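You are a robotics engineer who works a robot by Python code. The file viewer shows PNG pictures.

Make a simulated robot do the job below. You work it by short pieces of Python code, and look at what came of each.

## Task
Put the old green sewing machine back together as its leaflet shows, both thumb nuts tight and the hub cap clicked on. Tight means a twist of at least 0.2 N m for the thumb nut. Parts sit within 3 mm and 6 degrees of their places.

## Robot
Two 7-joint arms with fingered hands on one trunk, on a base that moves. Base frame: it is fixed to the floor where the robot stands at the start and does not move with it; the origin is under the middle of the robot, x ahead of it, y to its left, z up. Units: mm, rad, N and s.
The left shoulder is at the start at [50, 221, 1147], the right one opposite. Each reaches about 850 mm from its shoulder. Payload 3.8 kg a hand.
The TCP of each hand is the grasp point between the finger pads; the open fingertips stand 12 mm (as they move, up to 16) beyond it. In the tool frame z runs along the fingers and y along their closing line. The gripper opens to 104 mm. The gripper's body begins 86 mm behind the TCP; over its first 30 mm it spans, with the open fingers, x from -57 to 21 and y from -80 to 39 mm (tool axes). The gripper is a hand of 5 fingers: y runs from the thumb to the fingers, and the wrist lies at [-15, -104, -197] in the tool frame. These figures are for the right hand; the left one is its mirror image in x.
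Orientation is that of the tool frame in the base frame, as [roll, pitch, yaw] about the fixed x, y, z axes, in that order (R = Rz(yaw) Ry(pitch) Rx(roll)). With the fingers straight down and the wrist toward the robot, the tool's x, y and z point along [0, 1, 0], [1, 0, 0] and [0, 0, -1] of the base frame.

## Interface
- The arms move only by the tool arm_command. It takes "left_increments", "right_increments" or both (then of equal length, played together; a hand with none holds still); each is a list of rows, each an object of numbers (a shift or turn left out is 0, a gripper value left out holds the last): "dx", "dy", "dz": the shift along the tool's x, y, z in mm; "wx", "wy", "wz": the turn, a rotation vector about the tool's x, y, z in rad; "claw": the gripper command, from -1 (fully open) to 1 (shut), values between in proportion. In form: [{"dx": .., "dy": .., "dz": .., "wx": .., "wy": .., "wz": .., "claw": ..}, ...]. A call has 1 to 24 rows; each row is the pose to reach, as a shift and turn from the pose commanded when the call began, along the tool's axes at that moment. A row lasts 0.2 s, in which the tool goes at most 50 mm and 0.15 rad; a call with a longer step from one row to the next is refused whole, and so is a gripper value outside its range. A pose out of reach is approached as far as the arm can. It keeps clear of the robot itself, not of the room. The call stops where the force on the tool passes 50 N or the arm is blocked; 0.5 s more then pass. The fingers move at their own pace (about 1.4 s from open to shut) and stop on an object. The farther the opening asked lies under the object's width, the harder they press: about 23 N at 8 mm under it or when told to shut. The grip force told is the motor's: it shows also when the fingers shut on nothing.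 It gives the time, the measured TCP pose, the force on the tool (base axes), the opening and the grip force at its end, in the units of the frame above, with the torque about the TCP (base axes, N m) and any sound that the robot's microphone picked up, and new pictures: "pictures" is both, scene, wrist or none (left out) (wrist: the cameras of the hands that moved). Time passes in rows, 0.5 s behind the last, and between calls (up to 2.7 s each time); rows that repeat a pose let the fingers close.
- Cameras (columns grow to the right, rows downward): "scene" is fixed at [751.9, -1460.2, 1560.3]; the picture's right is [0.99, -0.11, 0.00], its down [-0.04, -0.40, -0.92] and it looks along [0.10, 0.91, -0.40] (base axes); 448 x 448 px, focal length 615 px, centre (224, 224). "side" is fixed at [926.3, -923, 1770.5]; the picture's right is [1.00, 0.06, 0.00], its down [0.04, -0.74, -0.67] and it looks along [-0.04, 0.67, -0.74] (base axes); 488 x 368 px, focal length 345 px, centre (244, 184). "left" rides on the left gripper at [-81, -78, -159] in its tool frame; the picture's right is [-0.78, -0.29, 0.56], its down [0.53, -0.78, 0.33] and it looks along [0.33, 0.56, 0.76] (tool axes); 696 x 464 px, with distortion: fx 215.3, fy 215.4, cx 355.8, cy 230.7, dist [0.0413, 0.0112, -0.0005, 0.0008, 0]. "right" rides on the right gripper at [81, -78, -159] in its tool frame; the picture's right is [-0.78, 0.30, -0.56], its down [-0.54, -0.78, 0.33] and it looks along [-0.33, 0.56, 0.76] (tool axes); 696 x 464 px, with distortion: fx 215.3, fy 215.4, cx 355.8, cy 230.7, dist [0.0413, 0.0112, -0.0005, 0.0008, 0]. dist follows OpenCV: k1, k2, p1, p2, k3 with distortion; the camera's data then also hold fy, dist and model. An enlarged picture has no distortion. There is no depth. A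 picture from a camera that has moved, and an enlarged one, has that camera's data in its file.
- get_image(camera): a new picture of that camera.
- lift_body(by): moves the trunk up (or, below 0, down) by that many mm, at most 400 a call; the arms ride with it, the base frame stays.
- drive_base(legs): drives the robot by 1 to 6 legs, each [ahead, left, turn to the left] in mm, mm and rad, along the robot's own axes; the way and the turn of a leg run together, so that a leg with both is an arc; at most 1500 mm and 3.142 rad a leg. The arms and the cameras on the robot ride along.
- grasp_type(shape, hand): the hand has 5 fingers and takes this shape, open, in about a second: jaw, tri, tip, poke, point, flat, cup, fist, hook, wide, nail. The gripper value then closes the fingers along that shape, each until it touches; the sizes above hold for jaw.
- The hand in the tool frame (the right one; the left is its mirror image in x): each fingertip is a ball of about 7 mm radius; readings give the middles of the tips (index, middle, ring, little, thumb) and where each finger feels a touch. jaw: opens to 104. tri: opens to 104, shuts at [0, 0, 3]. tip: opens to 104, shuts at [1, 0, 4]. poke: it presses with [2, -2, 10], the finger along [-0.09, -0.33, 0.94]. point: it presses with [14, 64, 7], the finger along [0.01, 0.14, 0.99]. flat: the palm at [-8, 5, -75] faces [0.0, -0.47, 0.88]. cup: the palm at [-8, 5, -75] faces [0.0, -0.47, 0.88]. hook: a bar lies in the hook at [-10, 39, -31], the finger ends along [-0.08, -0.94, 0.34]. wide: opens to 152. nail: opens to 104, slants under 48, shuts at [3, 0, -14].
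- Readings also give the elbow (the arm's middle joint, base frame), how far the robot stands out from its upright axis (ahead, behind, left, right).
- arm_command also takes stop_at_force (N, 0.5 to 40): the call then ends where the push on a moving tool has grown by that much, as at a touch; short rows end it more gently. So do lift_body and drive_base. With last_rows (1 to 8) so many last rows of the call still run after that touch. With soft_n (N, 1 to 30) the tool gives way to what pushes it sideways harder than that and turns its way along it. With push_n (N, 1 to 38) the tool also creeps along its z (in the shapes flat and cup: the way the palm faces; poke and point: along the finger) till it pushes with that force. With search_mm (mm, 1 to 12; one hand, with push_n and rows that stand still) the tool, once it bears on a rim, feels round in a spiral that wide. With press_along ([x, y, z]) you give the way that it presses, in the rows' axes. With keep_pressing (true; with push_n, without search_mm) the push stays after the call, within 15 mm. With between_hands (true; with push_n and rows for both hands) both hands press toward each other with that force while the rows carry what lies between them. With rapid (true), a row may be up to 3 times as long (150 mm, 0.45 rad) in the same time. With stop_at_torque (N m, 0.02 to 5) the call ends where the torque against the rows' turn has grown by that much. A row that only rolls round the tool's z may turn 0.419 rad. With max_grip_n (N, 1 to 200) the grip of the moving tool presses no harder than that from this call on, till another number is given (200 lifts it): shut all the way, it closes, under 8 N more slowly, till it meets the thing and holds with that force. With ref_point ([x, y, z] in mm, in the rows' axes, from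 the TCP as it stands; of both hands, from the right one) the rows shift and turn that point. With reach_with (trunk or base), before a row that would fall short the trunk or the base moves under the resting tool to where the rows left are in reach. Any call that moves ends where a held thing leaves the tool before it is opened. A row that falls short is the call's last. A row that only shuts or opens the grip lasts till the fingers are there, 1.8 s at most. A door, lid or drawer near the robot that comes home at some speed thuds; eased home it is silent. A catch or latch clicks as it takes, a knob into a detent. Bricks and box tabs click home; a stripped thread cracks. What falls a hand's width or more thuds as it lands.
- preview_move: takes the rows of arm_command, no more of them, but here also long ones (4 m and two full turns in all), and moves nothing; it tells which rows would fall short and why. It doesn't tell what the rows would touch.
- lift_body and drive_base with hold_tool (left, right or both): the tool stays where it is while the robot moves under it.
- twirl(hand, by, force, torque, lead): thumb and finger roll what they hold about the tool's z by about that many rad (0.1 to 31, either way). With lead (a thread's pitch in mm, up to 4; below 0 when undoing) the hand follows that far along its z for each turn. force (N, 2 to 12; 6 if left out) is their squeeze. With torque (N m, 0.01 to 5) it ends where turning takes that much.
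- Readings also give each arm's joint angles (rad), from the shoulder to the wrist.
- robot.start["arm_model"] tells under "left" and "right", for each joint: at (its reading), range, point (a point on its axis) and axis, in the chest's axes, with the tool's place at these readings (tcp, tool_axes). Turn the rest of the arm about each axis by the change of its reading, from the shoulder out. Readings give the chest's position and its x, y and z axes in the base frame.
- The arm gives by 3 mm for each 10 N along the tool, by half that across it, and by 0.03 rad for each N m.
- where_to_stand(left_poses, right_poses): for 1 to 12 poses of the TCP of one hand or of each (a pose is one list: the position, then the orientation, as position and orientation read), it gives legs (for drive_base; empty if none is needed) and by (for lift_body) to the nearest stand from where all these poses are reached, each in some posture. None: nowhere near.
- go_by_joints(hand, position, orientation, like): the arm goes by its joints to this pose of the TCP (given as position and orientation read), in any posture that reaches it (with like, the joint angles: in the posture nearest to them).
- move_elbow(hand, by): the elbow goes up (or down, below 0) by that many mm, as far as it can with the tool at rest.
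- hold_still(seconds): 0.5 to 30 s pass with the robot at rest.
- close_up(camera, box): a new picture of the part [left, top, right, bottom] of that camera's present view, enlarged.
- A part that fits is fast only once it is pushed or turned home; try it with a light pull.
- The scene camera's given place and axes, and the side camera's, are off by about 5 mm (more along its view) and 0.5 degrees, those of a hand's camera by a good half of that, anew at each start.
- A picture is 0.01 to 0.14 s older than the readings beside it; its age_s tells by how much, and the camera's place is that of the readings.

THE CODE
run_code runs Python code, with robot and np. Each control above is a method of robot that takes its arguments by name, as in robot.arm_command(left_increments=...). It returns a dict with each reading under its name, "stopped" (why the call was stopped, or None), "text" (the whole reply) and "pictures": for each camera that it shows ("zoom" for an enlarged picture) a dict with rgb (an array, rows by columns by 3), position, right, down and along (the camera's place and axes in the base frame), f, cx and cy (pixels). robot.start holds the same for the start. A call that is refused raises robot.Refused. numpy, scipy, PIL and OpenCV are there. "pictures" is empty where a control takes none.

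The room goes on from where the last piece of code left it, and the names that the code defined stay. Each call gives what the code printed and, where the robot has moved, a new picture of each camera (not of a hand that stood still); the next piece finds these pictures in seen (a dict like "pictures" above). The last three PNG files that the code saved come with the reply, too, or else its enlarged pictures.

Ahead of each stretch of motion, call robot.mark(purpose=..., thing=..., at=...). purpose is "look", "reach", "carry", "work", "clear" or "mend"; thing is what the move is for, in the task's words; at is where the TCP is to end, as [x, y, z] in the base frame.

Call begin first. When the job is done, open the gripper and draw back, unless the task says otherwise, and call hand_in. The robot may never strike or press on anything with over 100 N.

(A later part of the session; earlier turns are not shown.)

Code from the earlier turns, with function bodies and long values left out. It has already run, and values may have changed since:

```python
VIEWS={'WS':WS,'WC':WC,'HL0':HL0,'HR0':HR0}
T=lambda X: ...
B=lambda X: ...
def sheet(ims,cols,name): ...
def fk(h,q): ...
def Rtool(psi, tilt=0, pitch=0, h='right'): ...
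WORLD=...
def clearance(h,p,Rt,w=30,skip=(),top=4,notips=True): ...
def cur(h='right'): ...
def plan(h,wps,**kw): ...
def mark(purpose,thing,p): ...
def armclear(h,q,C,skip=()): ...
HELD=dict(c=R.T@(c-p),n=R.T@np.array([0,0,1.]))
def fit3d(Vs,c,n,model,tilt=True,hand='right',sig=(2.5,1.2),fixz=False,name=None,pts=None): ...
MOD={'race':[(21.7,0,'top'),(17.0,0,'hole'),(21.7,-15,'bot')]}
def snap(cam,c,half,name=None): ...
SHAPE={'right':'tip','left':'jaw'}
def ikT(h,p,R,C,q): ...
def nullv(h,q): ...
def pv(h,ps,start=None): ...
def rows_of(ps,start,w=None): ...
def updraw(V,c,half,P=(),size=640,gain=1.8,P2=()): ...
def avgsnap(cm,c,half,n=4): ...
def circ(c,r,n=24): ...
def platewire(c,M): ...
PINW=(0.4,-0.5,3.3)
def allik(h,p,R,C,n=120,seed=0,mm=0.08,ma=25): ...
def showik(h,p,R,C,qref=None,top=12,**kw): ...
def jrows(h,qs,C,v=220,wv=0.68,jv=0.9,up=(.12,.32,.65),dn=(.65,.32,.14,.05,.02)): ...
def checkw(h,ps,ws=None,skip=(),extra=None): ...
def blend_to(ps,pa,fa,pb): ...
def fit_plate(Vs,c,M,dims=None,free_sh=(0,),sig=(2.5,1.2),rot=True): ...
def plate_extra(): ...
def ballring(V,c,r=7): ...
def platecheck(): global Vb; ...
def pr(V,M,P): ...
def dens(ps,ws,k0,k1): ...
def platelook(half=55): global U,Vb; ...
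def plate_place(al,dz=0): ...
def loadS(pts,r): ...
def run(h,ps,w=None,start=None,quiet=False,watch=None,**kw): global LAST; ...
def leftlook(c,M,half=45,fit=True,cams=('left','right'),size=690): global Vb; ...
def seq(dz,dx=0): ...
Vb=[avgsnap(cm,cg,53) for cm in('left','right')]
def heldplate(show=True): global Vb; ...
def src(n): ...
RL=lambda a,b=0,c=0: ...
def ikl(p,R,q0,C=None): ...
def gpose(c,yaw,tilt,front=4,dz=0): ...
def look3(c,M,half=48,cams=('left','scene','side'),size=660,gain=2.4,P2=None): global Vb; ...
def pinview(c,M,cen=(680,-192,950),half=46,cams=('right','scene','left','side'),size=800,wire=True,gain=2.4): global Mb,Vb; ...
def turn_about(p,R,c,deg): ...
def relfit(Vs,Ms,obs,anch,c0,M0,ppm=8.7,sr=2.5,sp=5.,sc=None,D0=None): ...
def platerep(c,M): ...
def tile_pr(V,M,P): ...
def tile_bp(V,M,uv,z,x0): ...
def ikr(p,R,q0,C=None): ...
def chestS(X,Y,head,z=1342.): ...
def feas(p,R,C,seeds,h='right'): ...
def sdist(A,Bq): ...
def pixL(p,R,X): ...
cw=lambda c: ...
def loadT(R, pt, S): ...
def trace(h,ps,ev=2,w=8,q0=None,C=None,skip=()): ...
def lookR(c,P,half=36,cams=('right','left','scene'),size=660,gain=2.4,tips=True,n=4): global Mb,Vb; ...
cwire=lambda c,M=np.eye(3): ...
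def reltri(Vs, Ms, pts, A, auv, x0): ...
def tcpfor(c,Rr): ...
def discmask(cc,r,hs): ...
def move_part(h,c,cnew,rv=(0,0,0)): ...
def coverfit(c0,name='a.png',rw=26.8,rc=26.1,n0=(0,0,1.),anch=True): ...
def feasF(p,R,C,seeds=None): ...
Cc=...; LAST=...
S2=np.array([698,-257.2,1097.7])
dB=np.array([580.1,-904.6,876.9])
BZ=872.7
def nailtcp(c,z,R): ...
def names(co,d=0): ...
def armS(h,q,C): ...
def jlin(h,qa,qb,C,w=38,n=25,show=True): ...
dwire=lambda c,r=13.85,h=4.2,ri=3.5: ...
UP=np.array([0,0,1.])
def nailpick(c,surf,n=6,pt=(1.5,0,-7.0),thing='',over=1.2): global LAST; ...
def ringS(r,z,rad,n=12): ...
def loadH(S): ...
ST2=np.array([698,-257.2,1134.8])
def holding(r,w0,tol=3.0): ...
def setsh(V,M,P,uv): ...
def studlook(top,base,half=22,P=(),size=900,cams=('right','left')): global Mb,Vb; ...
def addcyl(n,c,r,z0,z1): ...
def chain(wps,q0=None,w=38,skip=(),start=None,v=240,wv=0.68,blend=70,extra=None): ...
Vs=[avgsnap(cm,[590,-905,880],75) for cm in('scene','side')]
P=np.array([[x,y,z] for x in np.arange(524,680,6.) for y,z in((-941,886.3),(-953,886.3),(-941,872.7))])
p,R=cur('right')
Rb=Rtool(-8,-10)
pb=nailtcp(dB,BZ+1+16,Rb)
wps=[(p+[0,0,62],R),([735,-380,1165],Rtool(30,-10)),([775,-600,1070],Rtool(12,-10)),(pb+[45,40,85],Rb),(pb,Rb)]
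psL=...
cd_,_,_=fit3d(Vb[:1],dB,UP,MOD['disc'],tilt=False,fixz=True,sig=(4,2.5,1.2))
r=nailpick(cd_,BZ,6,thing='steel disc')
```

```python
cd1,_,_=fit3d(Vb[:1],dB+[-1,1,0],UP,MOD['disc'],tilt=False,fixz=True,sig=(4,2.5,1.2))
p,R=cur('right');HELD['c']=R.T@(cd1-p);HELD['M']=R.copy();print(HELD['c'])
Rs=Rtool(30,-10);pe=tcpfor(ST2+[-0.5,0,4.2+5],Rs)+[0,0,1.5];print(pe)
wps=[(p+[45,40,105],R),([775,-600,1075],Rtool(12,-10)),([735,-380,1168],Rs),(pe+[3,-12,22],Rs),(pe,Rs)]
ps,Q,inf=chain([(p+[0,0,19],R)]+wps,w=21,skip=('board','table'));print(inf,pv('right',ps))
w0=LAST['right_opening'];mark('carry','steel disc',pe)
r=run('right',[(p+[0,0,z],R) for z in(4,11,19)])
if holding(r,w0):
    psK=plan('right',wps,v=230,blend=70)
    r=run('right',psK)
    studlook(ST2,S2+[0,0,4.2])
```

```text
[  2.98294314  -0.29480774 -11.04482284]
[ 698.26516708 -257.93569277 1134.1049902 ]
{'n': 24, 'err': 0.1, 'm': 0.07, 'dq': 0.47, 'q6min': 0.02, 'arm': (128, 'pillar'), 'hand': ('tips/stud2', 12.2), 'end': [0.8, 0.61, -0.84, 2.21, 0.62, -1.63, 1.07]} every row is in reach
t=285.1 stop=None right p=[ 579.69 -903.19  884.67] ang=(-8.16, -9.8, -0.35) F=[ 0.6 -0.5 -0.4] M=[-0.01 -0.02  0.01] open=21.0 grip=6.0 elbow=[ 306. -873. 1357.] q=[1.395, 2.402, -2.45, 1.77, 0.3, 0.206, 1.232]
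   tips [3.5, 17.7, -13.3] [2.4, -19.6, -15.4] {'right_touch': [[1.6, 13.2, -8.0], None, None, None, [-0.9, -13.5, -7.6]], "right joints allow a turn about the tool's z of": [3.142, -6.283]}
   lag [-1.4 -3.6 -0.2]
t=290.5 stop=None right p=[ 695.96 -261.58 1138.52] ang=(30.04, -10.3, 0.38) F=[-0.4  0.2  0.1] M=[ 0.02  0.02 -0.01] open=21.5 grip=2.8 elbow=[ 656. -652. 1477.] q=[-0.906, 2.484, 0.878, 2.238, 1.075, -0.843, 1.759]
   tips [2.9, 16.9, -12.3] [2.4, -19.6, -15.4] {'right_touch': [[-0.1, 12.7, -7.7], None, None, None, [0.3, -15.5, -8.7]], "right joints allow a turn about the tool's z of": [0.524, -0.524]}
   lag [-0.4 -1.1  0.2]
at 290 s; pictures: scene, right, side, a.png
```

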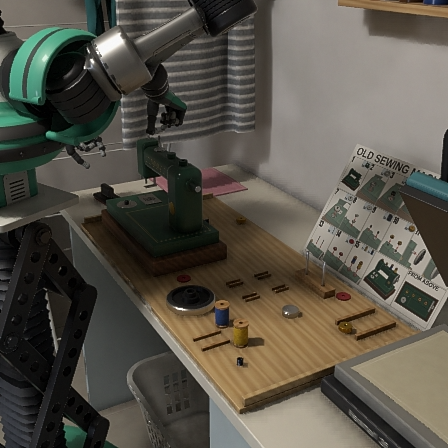

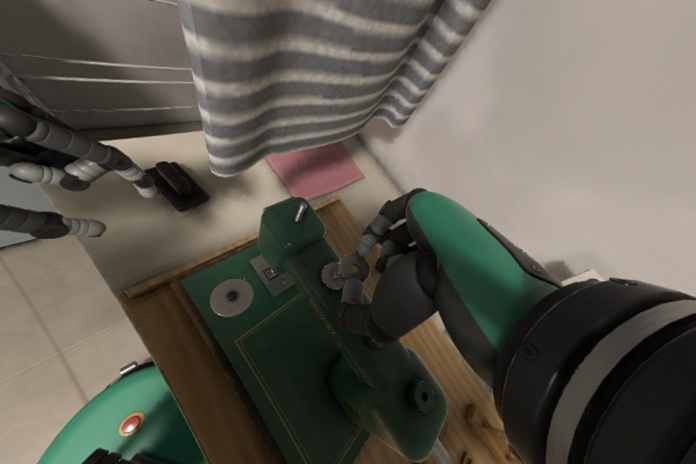

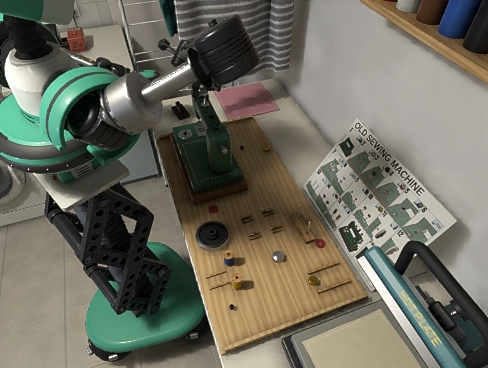

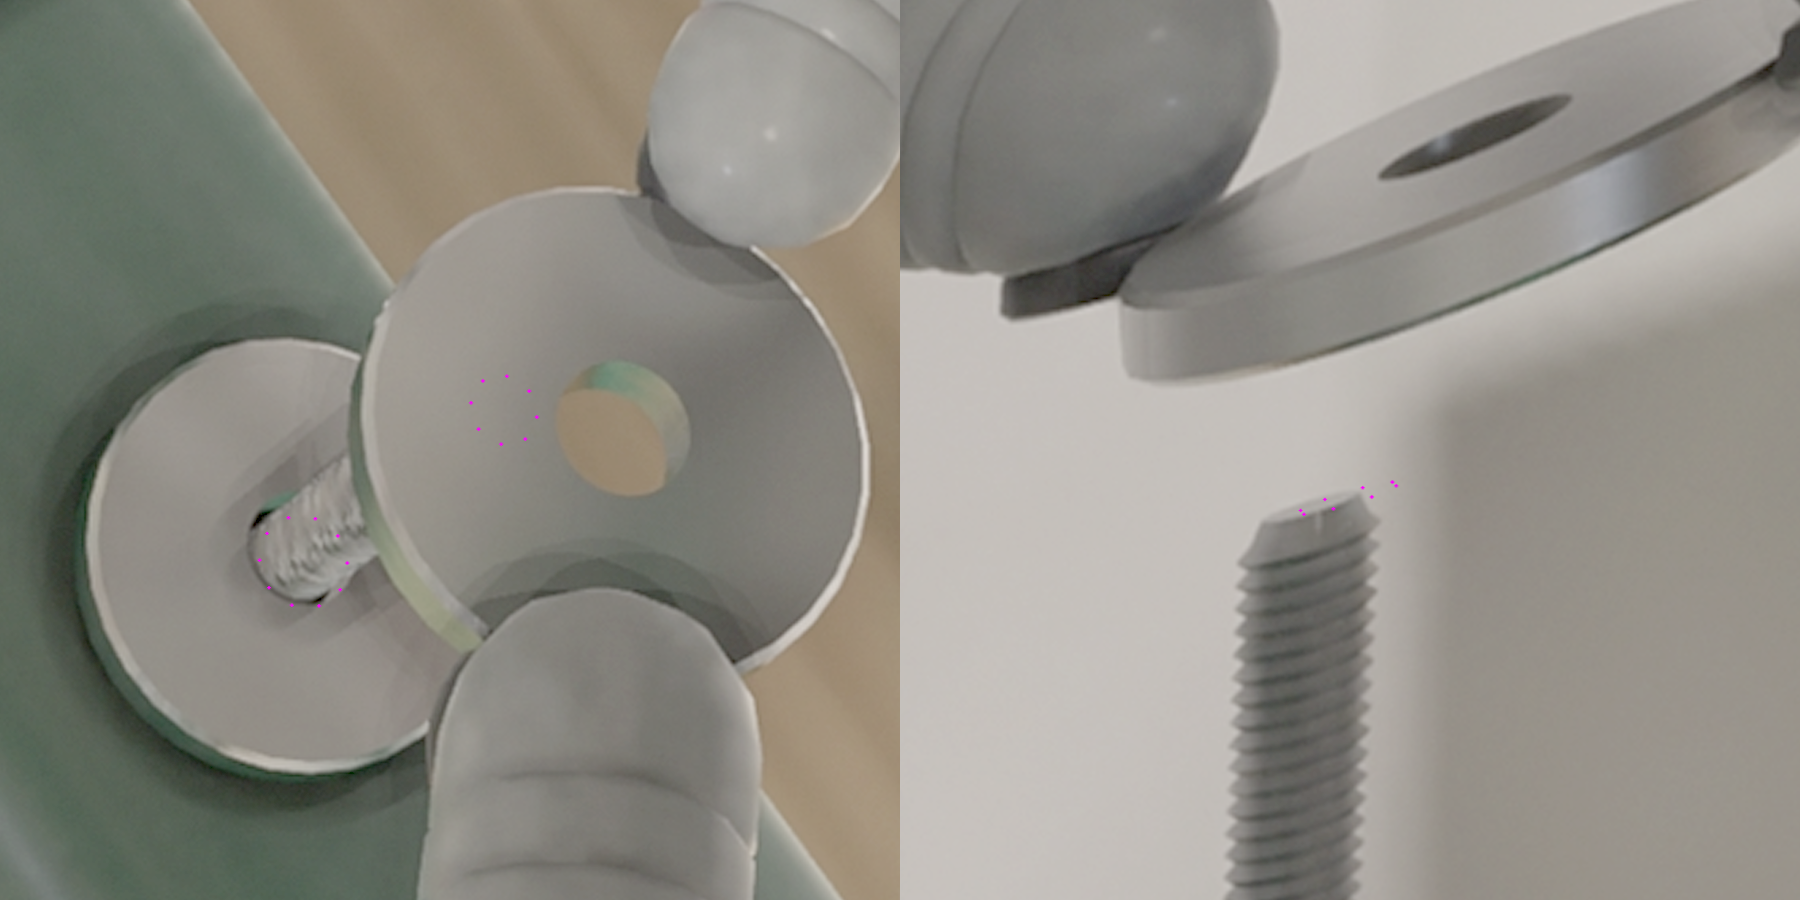

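```python
setsh(Vb[0],Mb[0],[S2+[0,0,4.2]],[(297,556)]);setsh(Vb[1],Mb[1],[ST2],[(413,507)])
Vs_=avgsnap('scene',ST2+[0,0,4],30);o3=updraw(Vs_,ST2+[0,0,4],24,P=np.r_[circ(ST2,2,8)[0]],size=700,gain=2.2)
c_,n_,_=fit3d(Vb,ST2+[-1,-4.5,14],np.array([-0.02,0.05,1.])/1.0015,MOD['disc'],sig=(6,4,2,1.2),hand=None,name='b.png')
cb=c_-4.2*n_;print(c_,n_,'bottom hole - stud top',cb-ST2)
sheet([updraw(Vs_,ST2+[0,0,4],24,P=np.r_[circ(ST2,2,8)[0]],P2=dwire(c_),size=700,gain=2.2)[0]],1,'a.png')
p1,R1=move_part('right',cb,ST2+[0,0,1.8],(0,0,0))
ps=plan('right',[(p1,R1),(p1+[0,0,-35],R1)],v=60);checkw('right',ps)
```

```text
[ 695.96549199 -262.1625895  1147.84409509] [-0.04094365  0.11388441  0.99264997] bottom hole - stud top [-1.86254468 -5.44090404  8.87496523]
7 rows; hand [12, 6, 5, 4, 2, 2, 2] ('middle/stud2', 2.9) arm (155, 'boss1') ikerr 0.0 margin 0.03 end [-1.02  2.54  0.85  2.19  0.92 -0.83  1.87]
  steps 10 0.0 every row is in reach
at 290 s; pictures: scene, side, b.png, a.png
```

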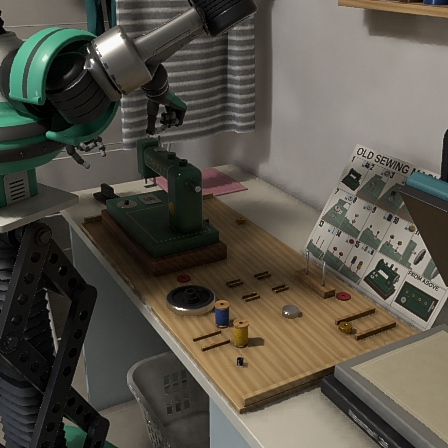

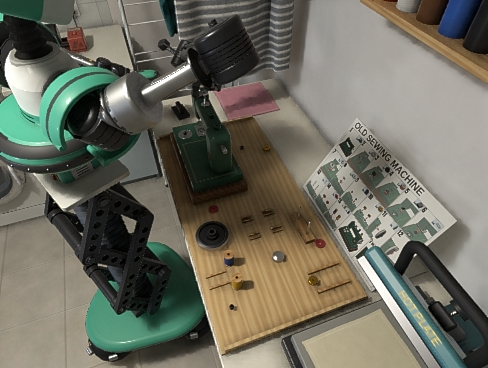

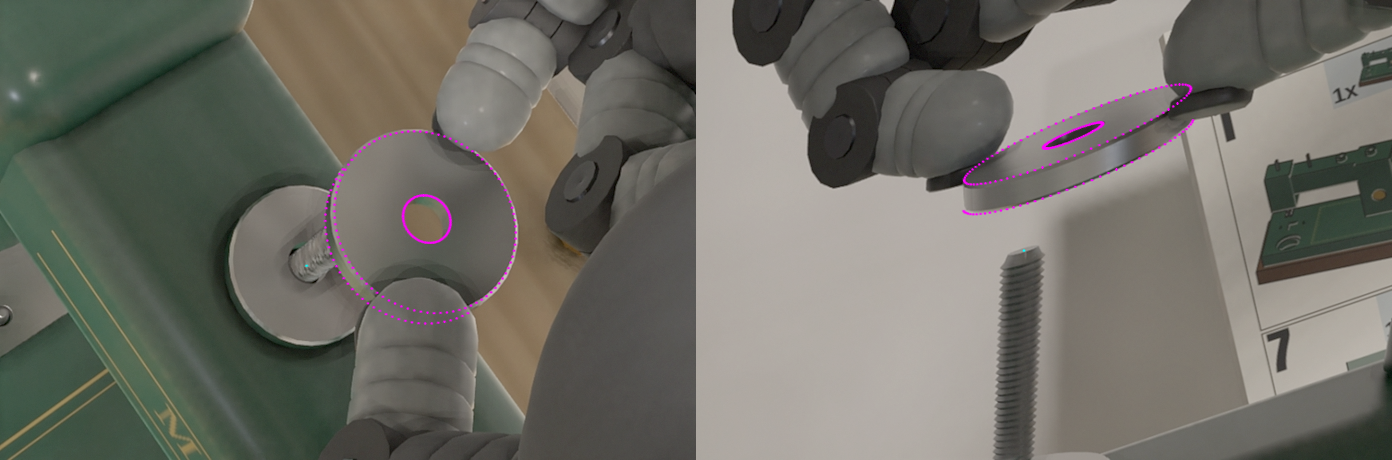

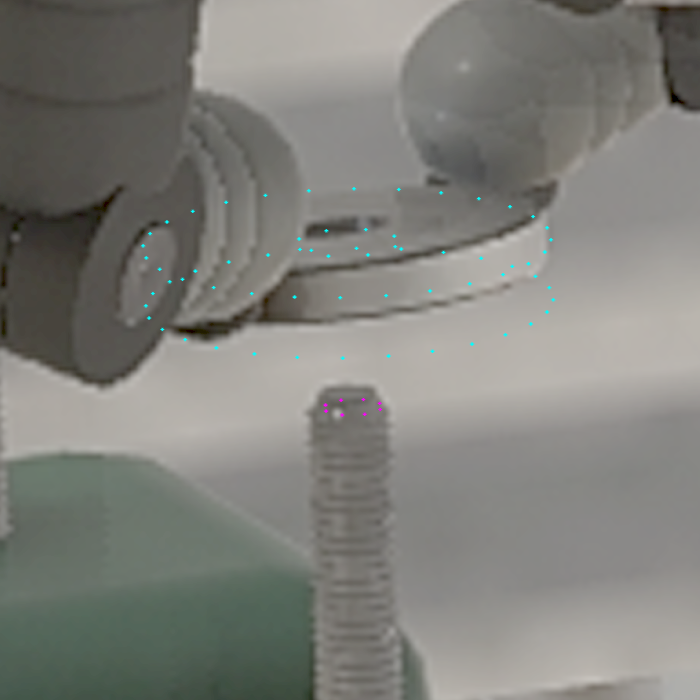

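```python
print(LAST['text'][:900]);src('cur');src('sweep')
p,R=cur('right');q=np.array(LAST['right_joint angles'])
def selfmotion(h,p,R,q,C,sgn,n=40,st=0.08):
    out=[];pv_=None
    for i in range(n):
        v=nullv(h,q)
        if pv_ is None: v=v*np.sign(fk(h,q+1e-3*v)[2][3][2]-fk(h,q)[2][3][2])*sgn
        elif v@pv_<0: v=-v
        pv_=v;q2,ok=ikT(h,p,R,C,q+st*v)
        if not ok or np.abs(q2-q).max()<0.01: break
        q=q2;out.append(q)
    return out
for sg in(-1,1):
    o=selfmotion('right',p,R,q,Cc,sg)
    for q_ in o[::3]+o[-1:]: print(sg,q_.round(2),(Cc[0]+Cc[1]@fk('right',q_)[2][3]).round(),armclear('right',q_,Cc))
```

```text
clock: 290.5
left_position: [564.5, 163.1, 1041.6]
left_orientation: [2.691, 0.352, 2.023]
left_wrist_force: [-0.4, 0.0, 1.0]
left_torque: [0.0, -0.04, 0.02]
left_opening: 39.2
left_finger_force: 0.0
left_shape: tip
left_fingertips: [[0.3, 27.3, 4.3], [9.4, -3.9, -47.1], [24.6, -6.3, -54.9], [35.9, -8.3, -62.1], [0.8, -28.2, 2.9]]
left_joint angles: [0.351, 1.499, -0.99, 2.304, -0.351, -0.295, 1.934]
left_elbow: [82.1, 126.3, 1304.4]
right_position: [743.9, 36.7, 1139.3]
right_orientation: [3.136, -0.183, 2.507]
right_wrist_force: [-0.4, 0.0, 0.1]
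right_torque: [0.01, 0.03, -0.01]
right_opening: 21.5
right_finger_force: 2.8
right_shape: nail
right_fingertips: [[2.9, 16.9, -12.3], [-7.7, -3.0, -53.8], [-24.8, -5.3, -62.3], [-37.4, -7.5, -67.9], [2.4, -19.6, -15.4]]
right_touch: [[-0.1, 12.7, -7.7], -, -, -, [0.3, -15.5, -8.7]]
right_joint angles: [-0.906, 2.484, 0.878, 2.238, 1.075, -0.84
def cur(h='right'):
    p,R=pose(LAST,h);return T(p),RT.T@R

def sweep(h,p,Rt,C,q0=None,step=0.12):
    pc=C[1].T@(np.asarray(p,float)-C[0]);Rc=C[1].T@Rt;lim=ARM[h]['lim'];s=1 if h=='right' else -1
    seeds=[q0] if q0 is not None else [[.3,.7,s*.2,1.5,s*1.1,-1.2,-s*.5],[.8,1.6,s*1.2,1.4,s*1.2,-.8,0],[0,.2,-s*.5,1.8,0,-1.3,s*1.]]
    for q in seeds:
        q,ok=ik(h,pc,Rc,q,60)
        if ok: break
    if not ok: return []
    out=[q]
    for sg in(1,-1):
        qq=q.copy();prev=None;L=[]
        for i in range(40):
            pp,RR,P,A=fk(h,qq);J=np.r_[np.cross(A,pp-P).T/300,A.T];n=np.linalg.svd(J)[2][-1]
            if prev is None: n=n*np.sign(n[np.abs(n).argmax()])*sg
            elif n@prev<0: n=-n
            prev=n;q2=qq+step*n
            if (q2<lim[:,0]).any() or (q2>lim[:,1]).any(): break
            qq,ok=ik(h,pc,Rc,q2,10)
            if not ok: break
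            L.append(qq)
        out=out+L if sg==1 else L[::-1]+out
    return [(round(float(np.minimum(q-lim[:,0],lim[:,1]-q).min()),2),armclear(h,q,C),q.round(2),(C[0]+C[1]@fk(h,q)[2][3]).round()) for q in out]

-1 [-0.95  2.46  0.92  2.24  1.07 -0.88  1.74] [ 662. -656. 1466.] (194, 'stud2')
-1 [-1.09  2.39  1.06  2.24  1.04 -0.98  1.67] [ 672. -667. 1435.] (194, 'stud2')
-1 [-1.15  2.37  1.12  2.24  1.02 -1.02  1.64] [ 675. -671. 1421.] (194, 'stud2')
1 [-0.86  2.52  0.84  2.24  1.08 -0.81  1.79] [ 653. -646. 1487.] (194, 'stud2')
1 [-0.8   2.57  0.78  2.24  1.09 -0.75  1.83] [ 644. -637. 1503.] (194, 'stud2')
at 290 s; pictures: none, as the robot has not moved
```

```python
print(r['text'][850:]);print(r is LAST);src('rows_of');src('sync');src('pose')
for d in([2,5.5,-7],[2,5.5,-42],[0,30,0],[0,70,0]):
    print(d,robot.preview_move(right_increments=rows_of([(p+np.array(d),R)],cur('right')))['text'][:300])
```

```text
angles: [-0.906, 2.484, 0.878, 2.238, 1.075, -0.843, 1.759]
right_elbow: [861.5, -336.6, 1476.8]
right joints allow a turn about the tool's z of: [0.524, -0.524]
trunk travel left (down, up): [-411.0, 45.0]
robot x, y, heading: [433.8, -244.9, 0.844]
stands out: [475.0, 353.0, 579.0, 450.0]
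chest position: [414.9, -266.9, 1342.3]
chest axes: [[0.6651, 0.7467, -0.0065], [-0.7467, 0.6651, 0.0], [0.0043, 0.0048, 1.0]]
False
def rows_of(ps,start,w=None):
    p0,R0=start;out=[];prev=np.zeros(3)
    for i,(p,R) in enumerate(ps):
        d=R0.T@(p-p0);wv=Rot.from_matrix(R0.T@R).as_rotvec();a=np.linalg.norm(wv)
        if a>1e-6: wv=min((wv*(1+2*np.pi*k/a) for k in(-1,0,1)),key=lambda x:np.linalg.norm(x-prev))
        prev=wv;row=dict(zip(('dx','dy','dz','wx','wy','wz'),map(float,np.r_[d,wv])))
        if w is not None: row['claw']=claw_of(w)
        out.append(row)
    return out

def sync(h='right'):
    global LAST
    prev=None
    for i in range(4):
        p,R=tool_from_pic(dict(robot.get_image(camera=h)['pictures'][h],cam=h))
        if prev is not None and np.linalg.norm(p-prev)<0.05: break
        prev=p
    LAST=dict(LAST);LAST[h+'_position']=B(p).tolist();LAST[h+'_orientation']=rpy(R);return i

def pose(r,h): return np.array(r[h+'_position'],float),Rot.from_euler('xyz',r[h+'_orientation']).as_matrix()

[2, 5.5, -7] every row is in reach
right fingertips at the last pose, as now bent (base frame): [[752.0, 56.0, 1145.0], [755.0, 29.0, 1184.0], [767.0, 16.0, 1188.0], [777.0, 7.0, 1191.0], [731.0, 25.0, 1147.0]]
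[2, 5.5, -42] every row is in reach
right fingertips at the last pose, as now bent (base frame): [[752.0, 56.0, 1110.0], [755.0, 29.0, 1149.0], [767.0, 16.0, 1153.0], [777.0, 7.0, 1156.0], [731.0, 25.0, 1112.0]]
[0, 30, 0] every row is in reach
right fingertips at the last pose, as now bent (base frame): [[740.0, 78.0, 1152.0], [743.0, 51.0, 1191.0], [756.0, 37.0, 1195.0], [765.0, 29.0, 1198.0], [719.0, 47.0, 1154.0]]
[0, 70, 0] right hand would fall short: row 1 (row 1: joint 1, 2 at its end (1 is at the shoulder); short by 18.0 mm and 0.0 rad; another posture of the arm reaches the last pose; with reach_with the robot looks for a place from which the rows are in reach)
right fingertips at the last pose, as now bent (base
at 290 s; pictures: scene, side
```

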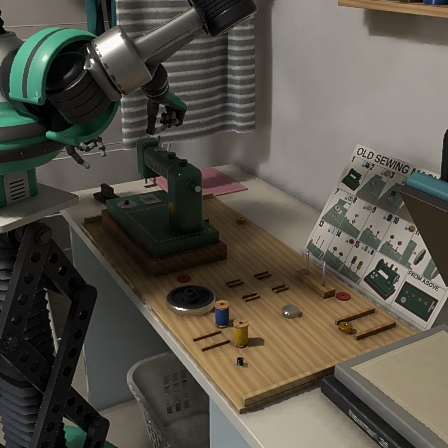

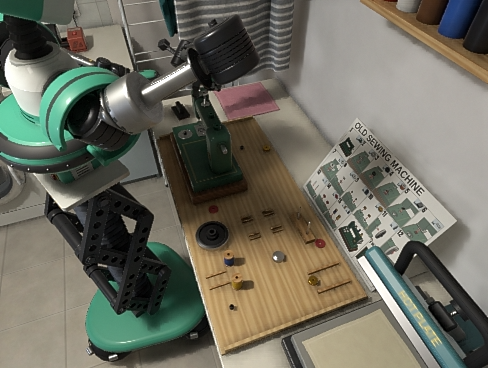

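```python
import re
def cmd_off(h='right'):
    t=robot.preview_move(**{h+'_increments':[{}]})['text'];F=np.array(eval(re.search(r'base frame\): (\[\[.*?\]\])',t).group(1)))
    p_,R_=cur(h);Mm=np.array([B(p_+R_@np.array(f)) for f in LAST[h+'_fingertips']]);return (np.array([T(f) for f in F])-np.array([T(m_) for m_ in Mm])).mean(0).round(1)
print(cmd_off(),cmd_off('left'),pe-cur('right')[0])
```

```text
[-0.4 -1.1  0.2] [-0.4 -0.9 -0.4] [ 2.3006889   3.64273533 -4.41971768]
at 290 s; pictures: scene, side
```

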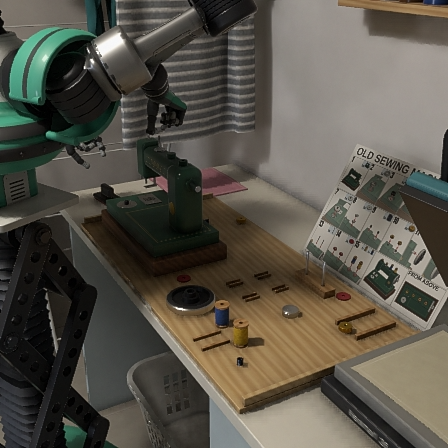

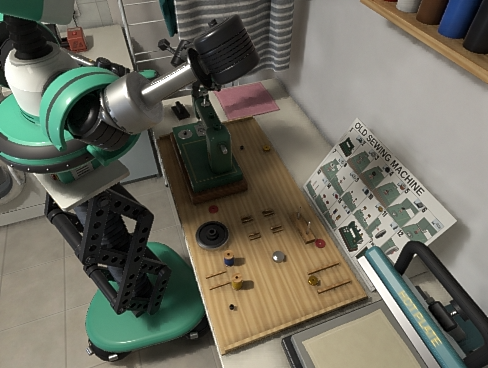

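```python
p1,R1=move_part('right',cb,ST2+[0,0,2.0],(5.8,2.2,0))
ps=plan('right',[(p1+[0,0,2],R1),(p1,R1)],v=40,wv=0.25);print(len(ps),pv('right',ps+[(p1+[0,0,-35],R1)]))
mark('carry','steel disc',p1)
r=run('right',ps)
studlook(ST2,S2+[0,0,4.2])
```

```text
5 every row is in reach
t=291.7 stop=None right p=[ 696.84 -255.19 1131.68] ang=(30.05, -16.52, 1.27) F=[-1.   0.3 -0.4] M=[ 0.02  0.01 -0.04] open=21.5 grip=2.9 elbow=[ 664. -669. 1458.] q=[-0.963, 2.421, 0.871, 2.244, 0.958, -0.766, 1.831]
   tips [2.9, 16.9, -12.3] [2.4, -19.6, -15.4] {'right_touch': [[0.4, 13.5, -8.1], None, None, None, [1.0, -14.7, -7.7]], "right joints allow a turn about the tool's z of": [0.524, -1.92]}
   lag [ 0.6 -1.8  0.5]
at 292 s; pictures: scene, right, side, a.png
```

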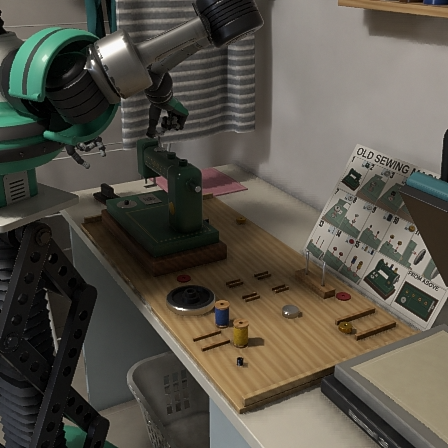

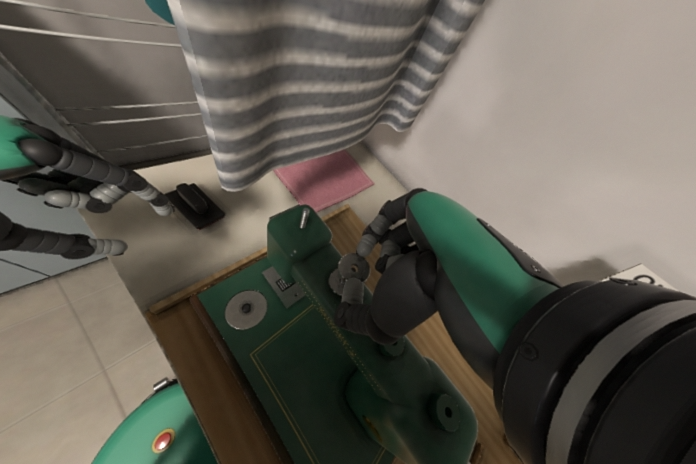

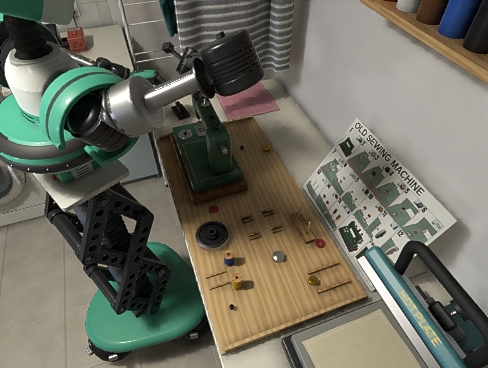

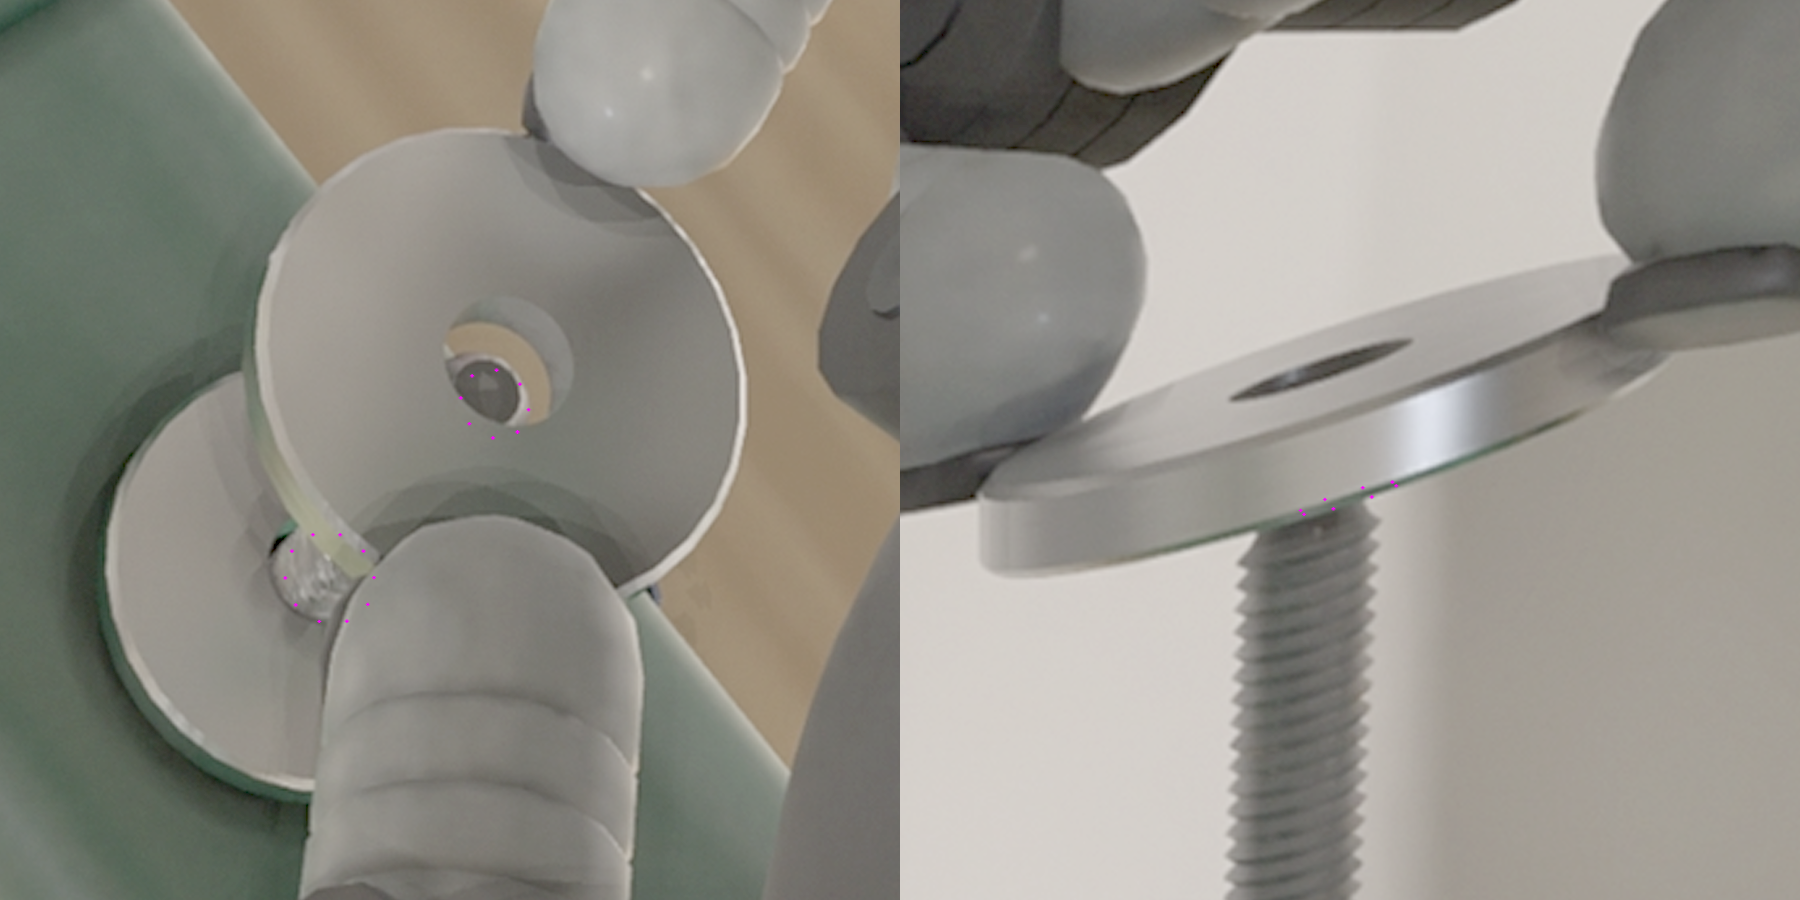

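```python
setsh(Vb[0],Mb[0],[ST2],[(487,393)]);setsh(Vb[1],Mb[1],[ST2],[(413,507)])
c_,n_,_=fit3d(Vb,ST2+[0,0,7],UP,MOD['disc'],sig=(3,2,1.2),hand=None)
cb=c_-4.2*n_;print(c_,n_,'bottom hole - stud top',cb-ST2)
e=(ST2-cb)*[1,1,0]
if np.linalg.norm(e)<1.6:
    p,R=cur('right');dz=cb[2]-S2[2]-4.2
    print(clearance('right',p+e+[0,0,-dz],R,34,top=3))
    ps=[(p+e+[0,0,-z],R) for z in(0.5,2.5,5.5,10,15,20,25,29.5,32.5,dz-0.8)]
    mark('carry','steel disc',ps[-1][0])
    r=run('right',ps,stop_at_force=3)
    lookR(S2+[0,0,18],dwire(S2+[0,0,8.4]),half=32,cams=('left','scene'),size=700,tips=False)
```

```text
[ 697.2661994  -256.85985195 1140.57622132] [-0.0034881   0.01208732  0.99992086] bottom hole - stud top [-0.71915059  0.28938128  1.5765537 ]
[('middle/stud2', 5.9), ('tips/arm', 6.1), ('tips/stud2', 12.3)]
t=294.1 stop=None right p=[ 698.84 -256.05 1098.25] ang=(30.1, -16.38, 1.26) F=[-0.8 -0.4 -0.2] M=[ 0.02  0.02 -0.01] open=21.5 grip=3.1 elbow=[ 675. -658. 1440.] q=[-1.058, 2.435, 0.852, 2.227, 0.815, -0.763, 1.909]
   tips [2.9, 16.9, -12.3] [2.4, -19.6, -15.4] {'right_touch': [[0.7, 13.5, -7.9], None, None, None, [-0.1, -15.1, -8.1]], "right joints allow a turn about the tool's z of": [0.524, -1.745]}
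   lag [-0.8 -1.5  0.1]
at 294 s; pictures: scene, right, side, a.png
```

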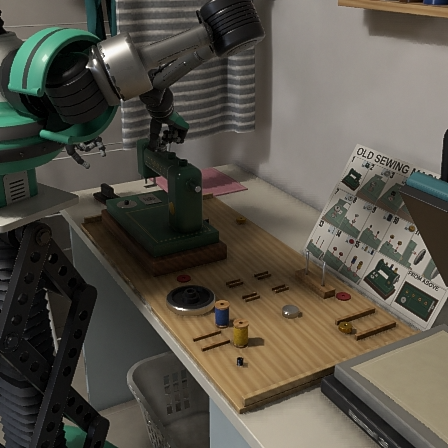

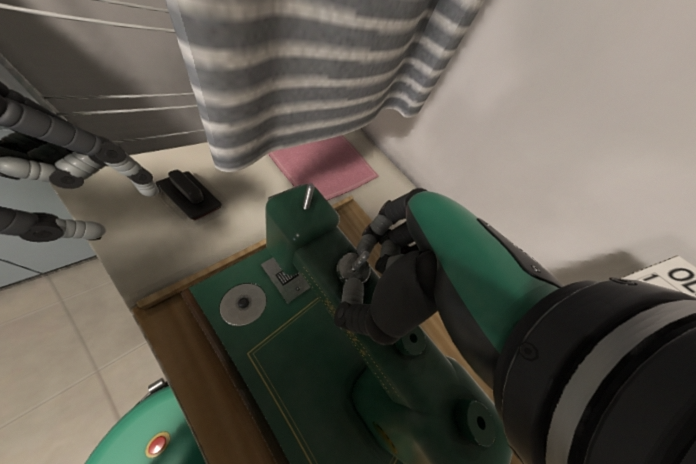

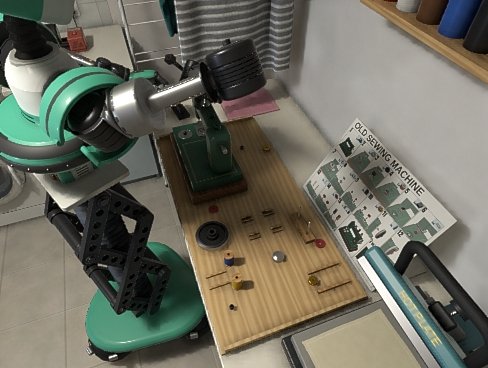

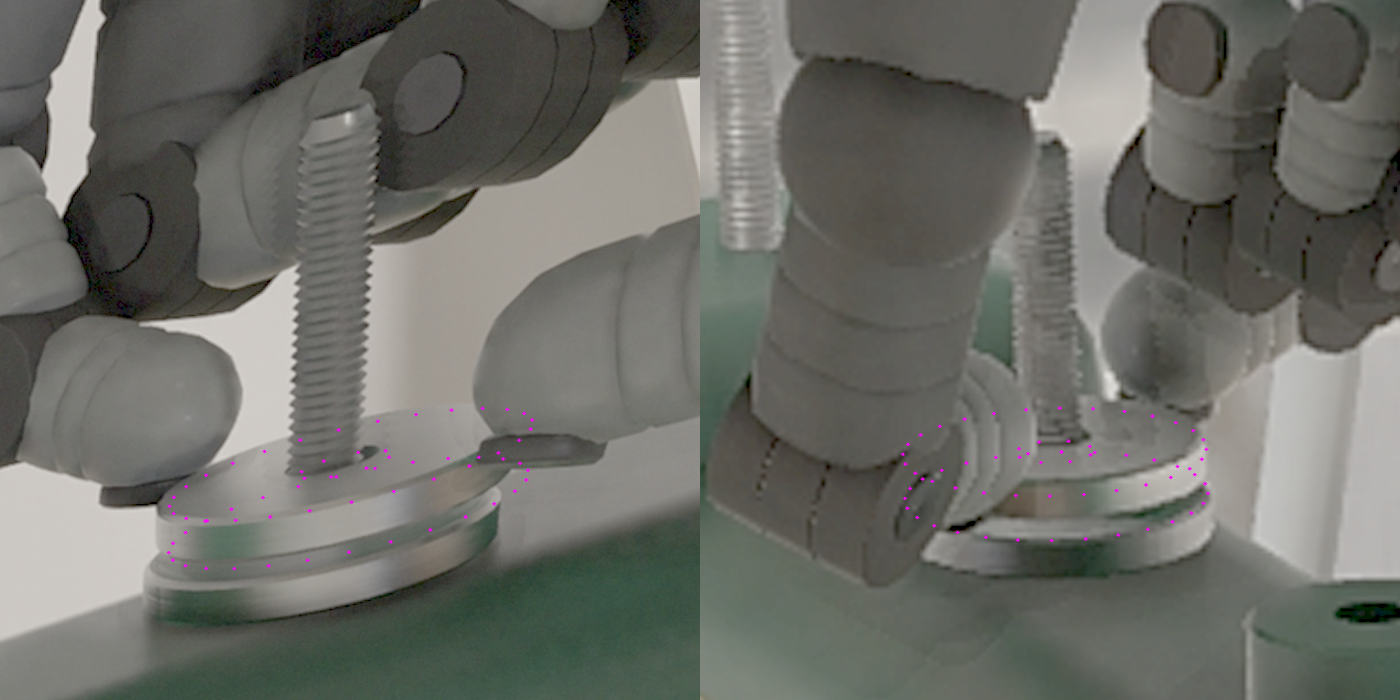

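```python
addcyl('discs',(698,-257.2),14,1090,1106.1)
sB=np.array([581.5,-855.5,886.7]);sA=np.array([821.5,-273,886.7])
Vs=[avgsnap(cm,sB-[0,0,7],22) for cm in('scene','side')]+[avgsnap(cm,sA-[0,0,7],22) for cm in('scene','side')]
spw=lambda c:np.r_[circ(c,6,14)[0],circ(np.array(c)-[0,0,14],6,14)[0]]
sheet([updraw(V,c-[0,0,7],14,P=spw(c),size=450,gain=2.2)[0] for V,c in zip(Vs,(sB,sB,sA,sA))],4,'a.png')
p,R=cur('right');SHAPE['right']='tip'
Rb=Rtool(-8,-5);pb=sB+[0,0,-4]-Rb@np.array(PINW)
wps=[(p+[0,-4,66],R),([740,-380,1165],Rtool(30,-10)),([775,-600,1070],Rtool(12,-8)),(pb+[45,-5,105],Rb),(pb+[0,0,24],Rb),(pb,Rb)]
ps,Q,inf=chain(wps,w=26,skip=('board','table','springB','discs'));print(inf,pv('right',ps));Q=trace('right',ps,3,26)
SHAPE['right']='nail'
```

```text
{'n': 24, 'err': 0.1, 'm': 0.01, 'dq': 0.32, 'q6min': 0.7, 'arm': (151, 'boss2'), 'hand': ('tips/stud2', 31.7), 'end': [-1.08, 0.06, 0.93, 1.99, 1.2, -0.7, -0.42]} every row is in reach
[ 699. -256. 1103.] 30.0 [-1.04  2.44  0.85  2.22  0.84 -0.76  1.89] m 0.11 [('tips/arm', -5.3)] (151, 'boss2') [ 670. -659. 1444.] 
[ 708. -287. 1164.] 30.0 [-0.81  2.32  0.82  2.28  1.13 -0.76  1.65] m 0.23 [('tips/stud2', 31.7)] (210, 'boss2') [ 642. -703. 1474.] 
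[ 746. -421. 1147.] 27.0 [-0.56  1.81  0.51  2.39  1.14 -0.9   1.19] m 0.12 [('tips/pillar', 38.6)] (154, 'presslid') [ 581. -821. 1399.] 
[ 767. -551. 1091.] 16.0 [-0.61  1.01  0.59  2.4   0.92 -1.22  0.67] m 0.12 [('tips/shaft', 95.8)] (231, 'pillar') [ 454. -852. 1213.] 
[ 732. -675. 1047.] 6.0 [-0.91  0.6   0.89  2.39  0.92 -1.13  0.35] m 0.12 [('tips/pinA', 141.4)] (239, 'presslid') [ 326. -831. 1188.] 
[ 664. -796. 1011.] -3.0 [-1.1   0.28  1.07  2.3   1.09 -0.97  0.03] m 0.05 [('tips/yellow', 81.1)] (202, 'presslid') [ 231. -790. 1207.] 
[ 595. -858.  933.] -8.0 [-1.13  0.09  1.    2.09  1.19 -0.77 -0.3 ] m 0.02 [('tips/springB', 36.1)] (213, 'yellow') [ 193. -749. 1207.] 
[ 582. -856.  889.] -8.0 [-1.09  0.07  0.92  2.    1.19 -0.7  -0.4 ] m 0.06 [('tips/springB', 6.0)] (184, 'board') [ 195. -738. 1194.] 
[ 582. -856.  886.] -8.0 [-1.09  0.07  0.92  1.99  1.19 -0.69 -0.41] m 0.07 [('tips/springB', 5.9)] (181, 'board') [ 195. -738. 1193.]
at 294 s; pictures: scene, side, a.png
```

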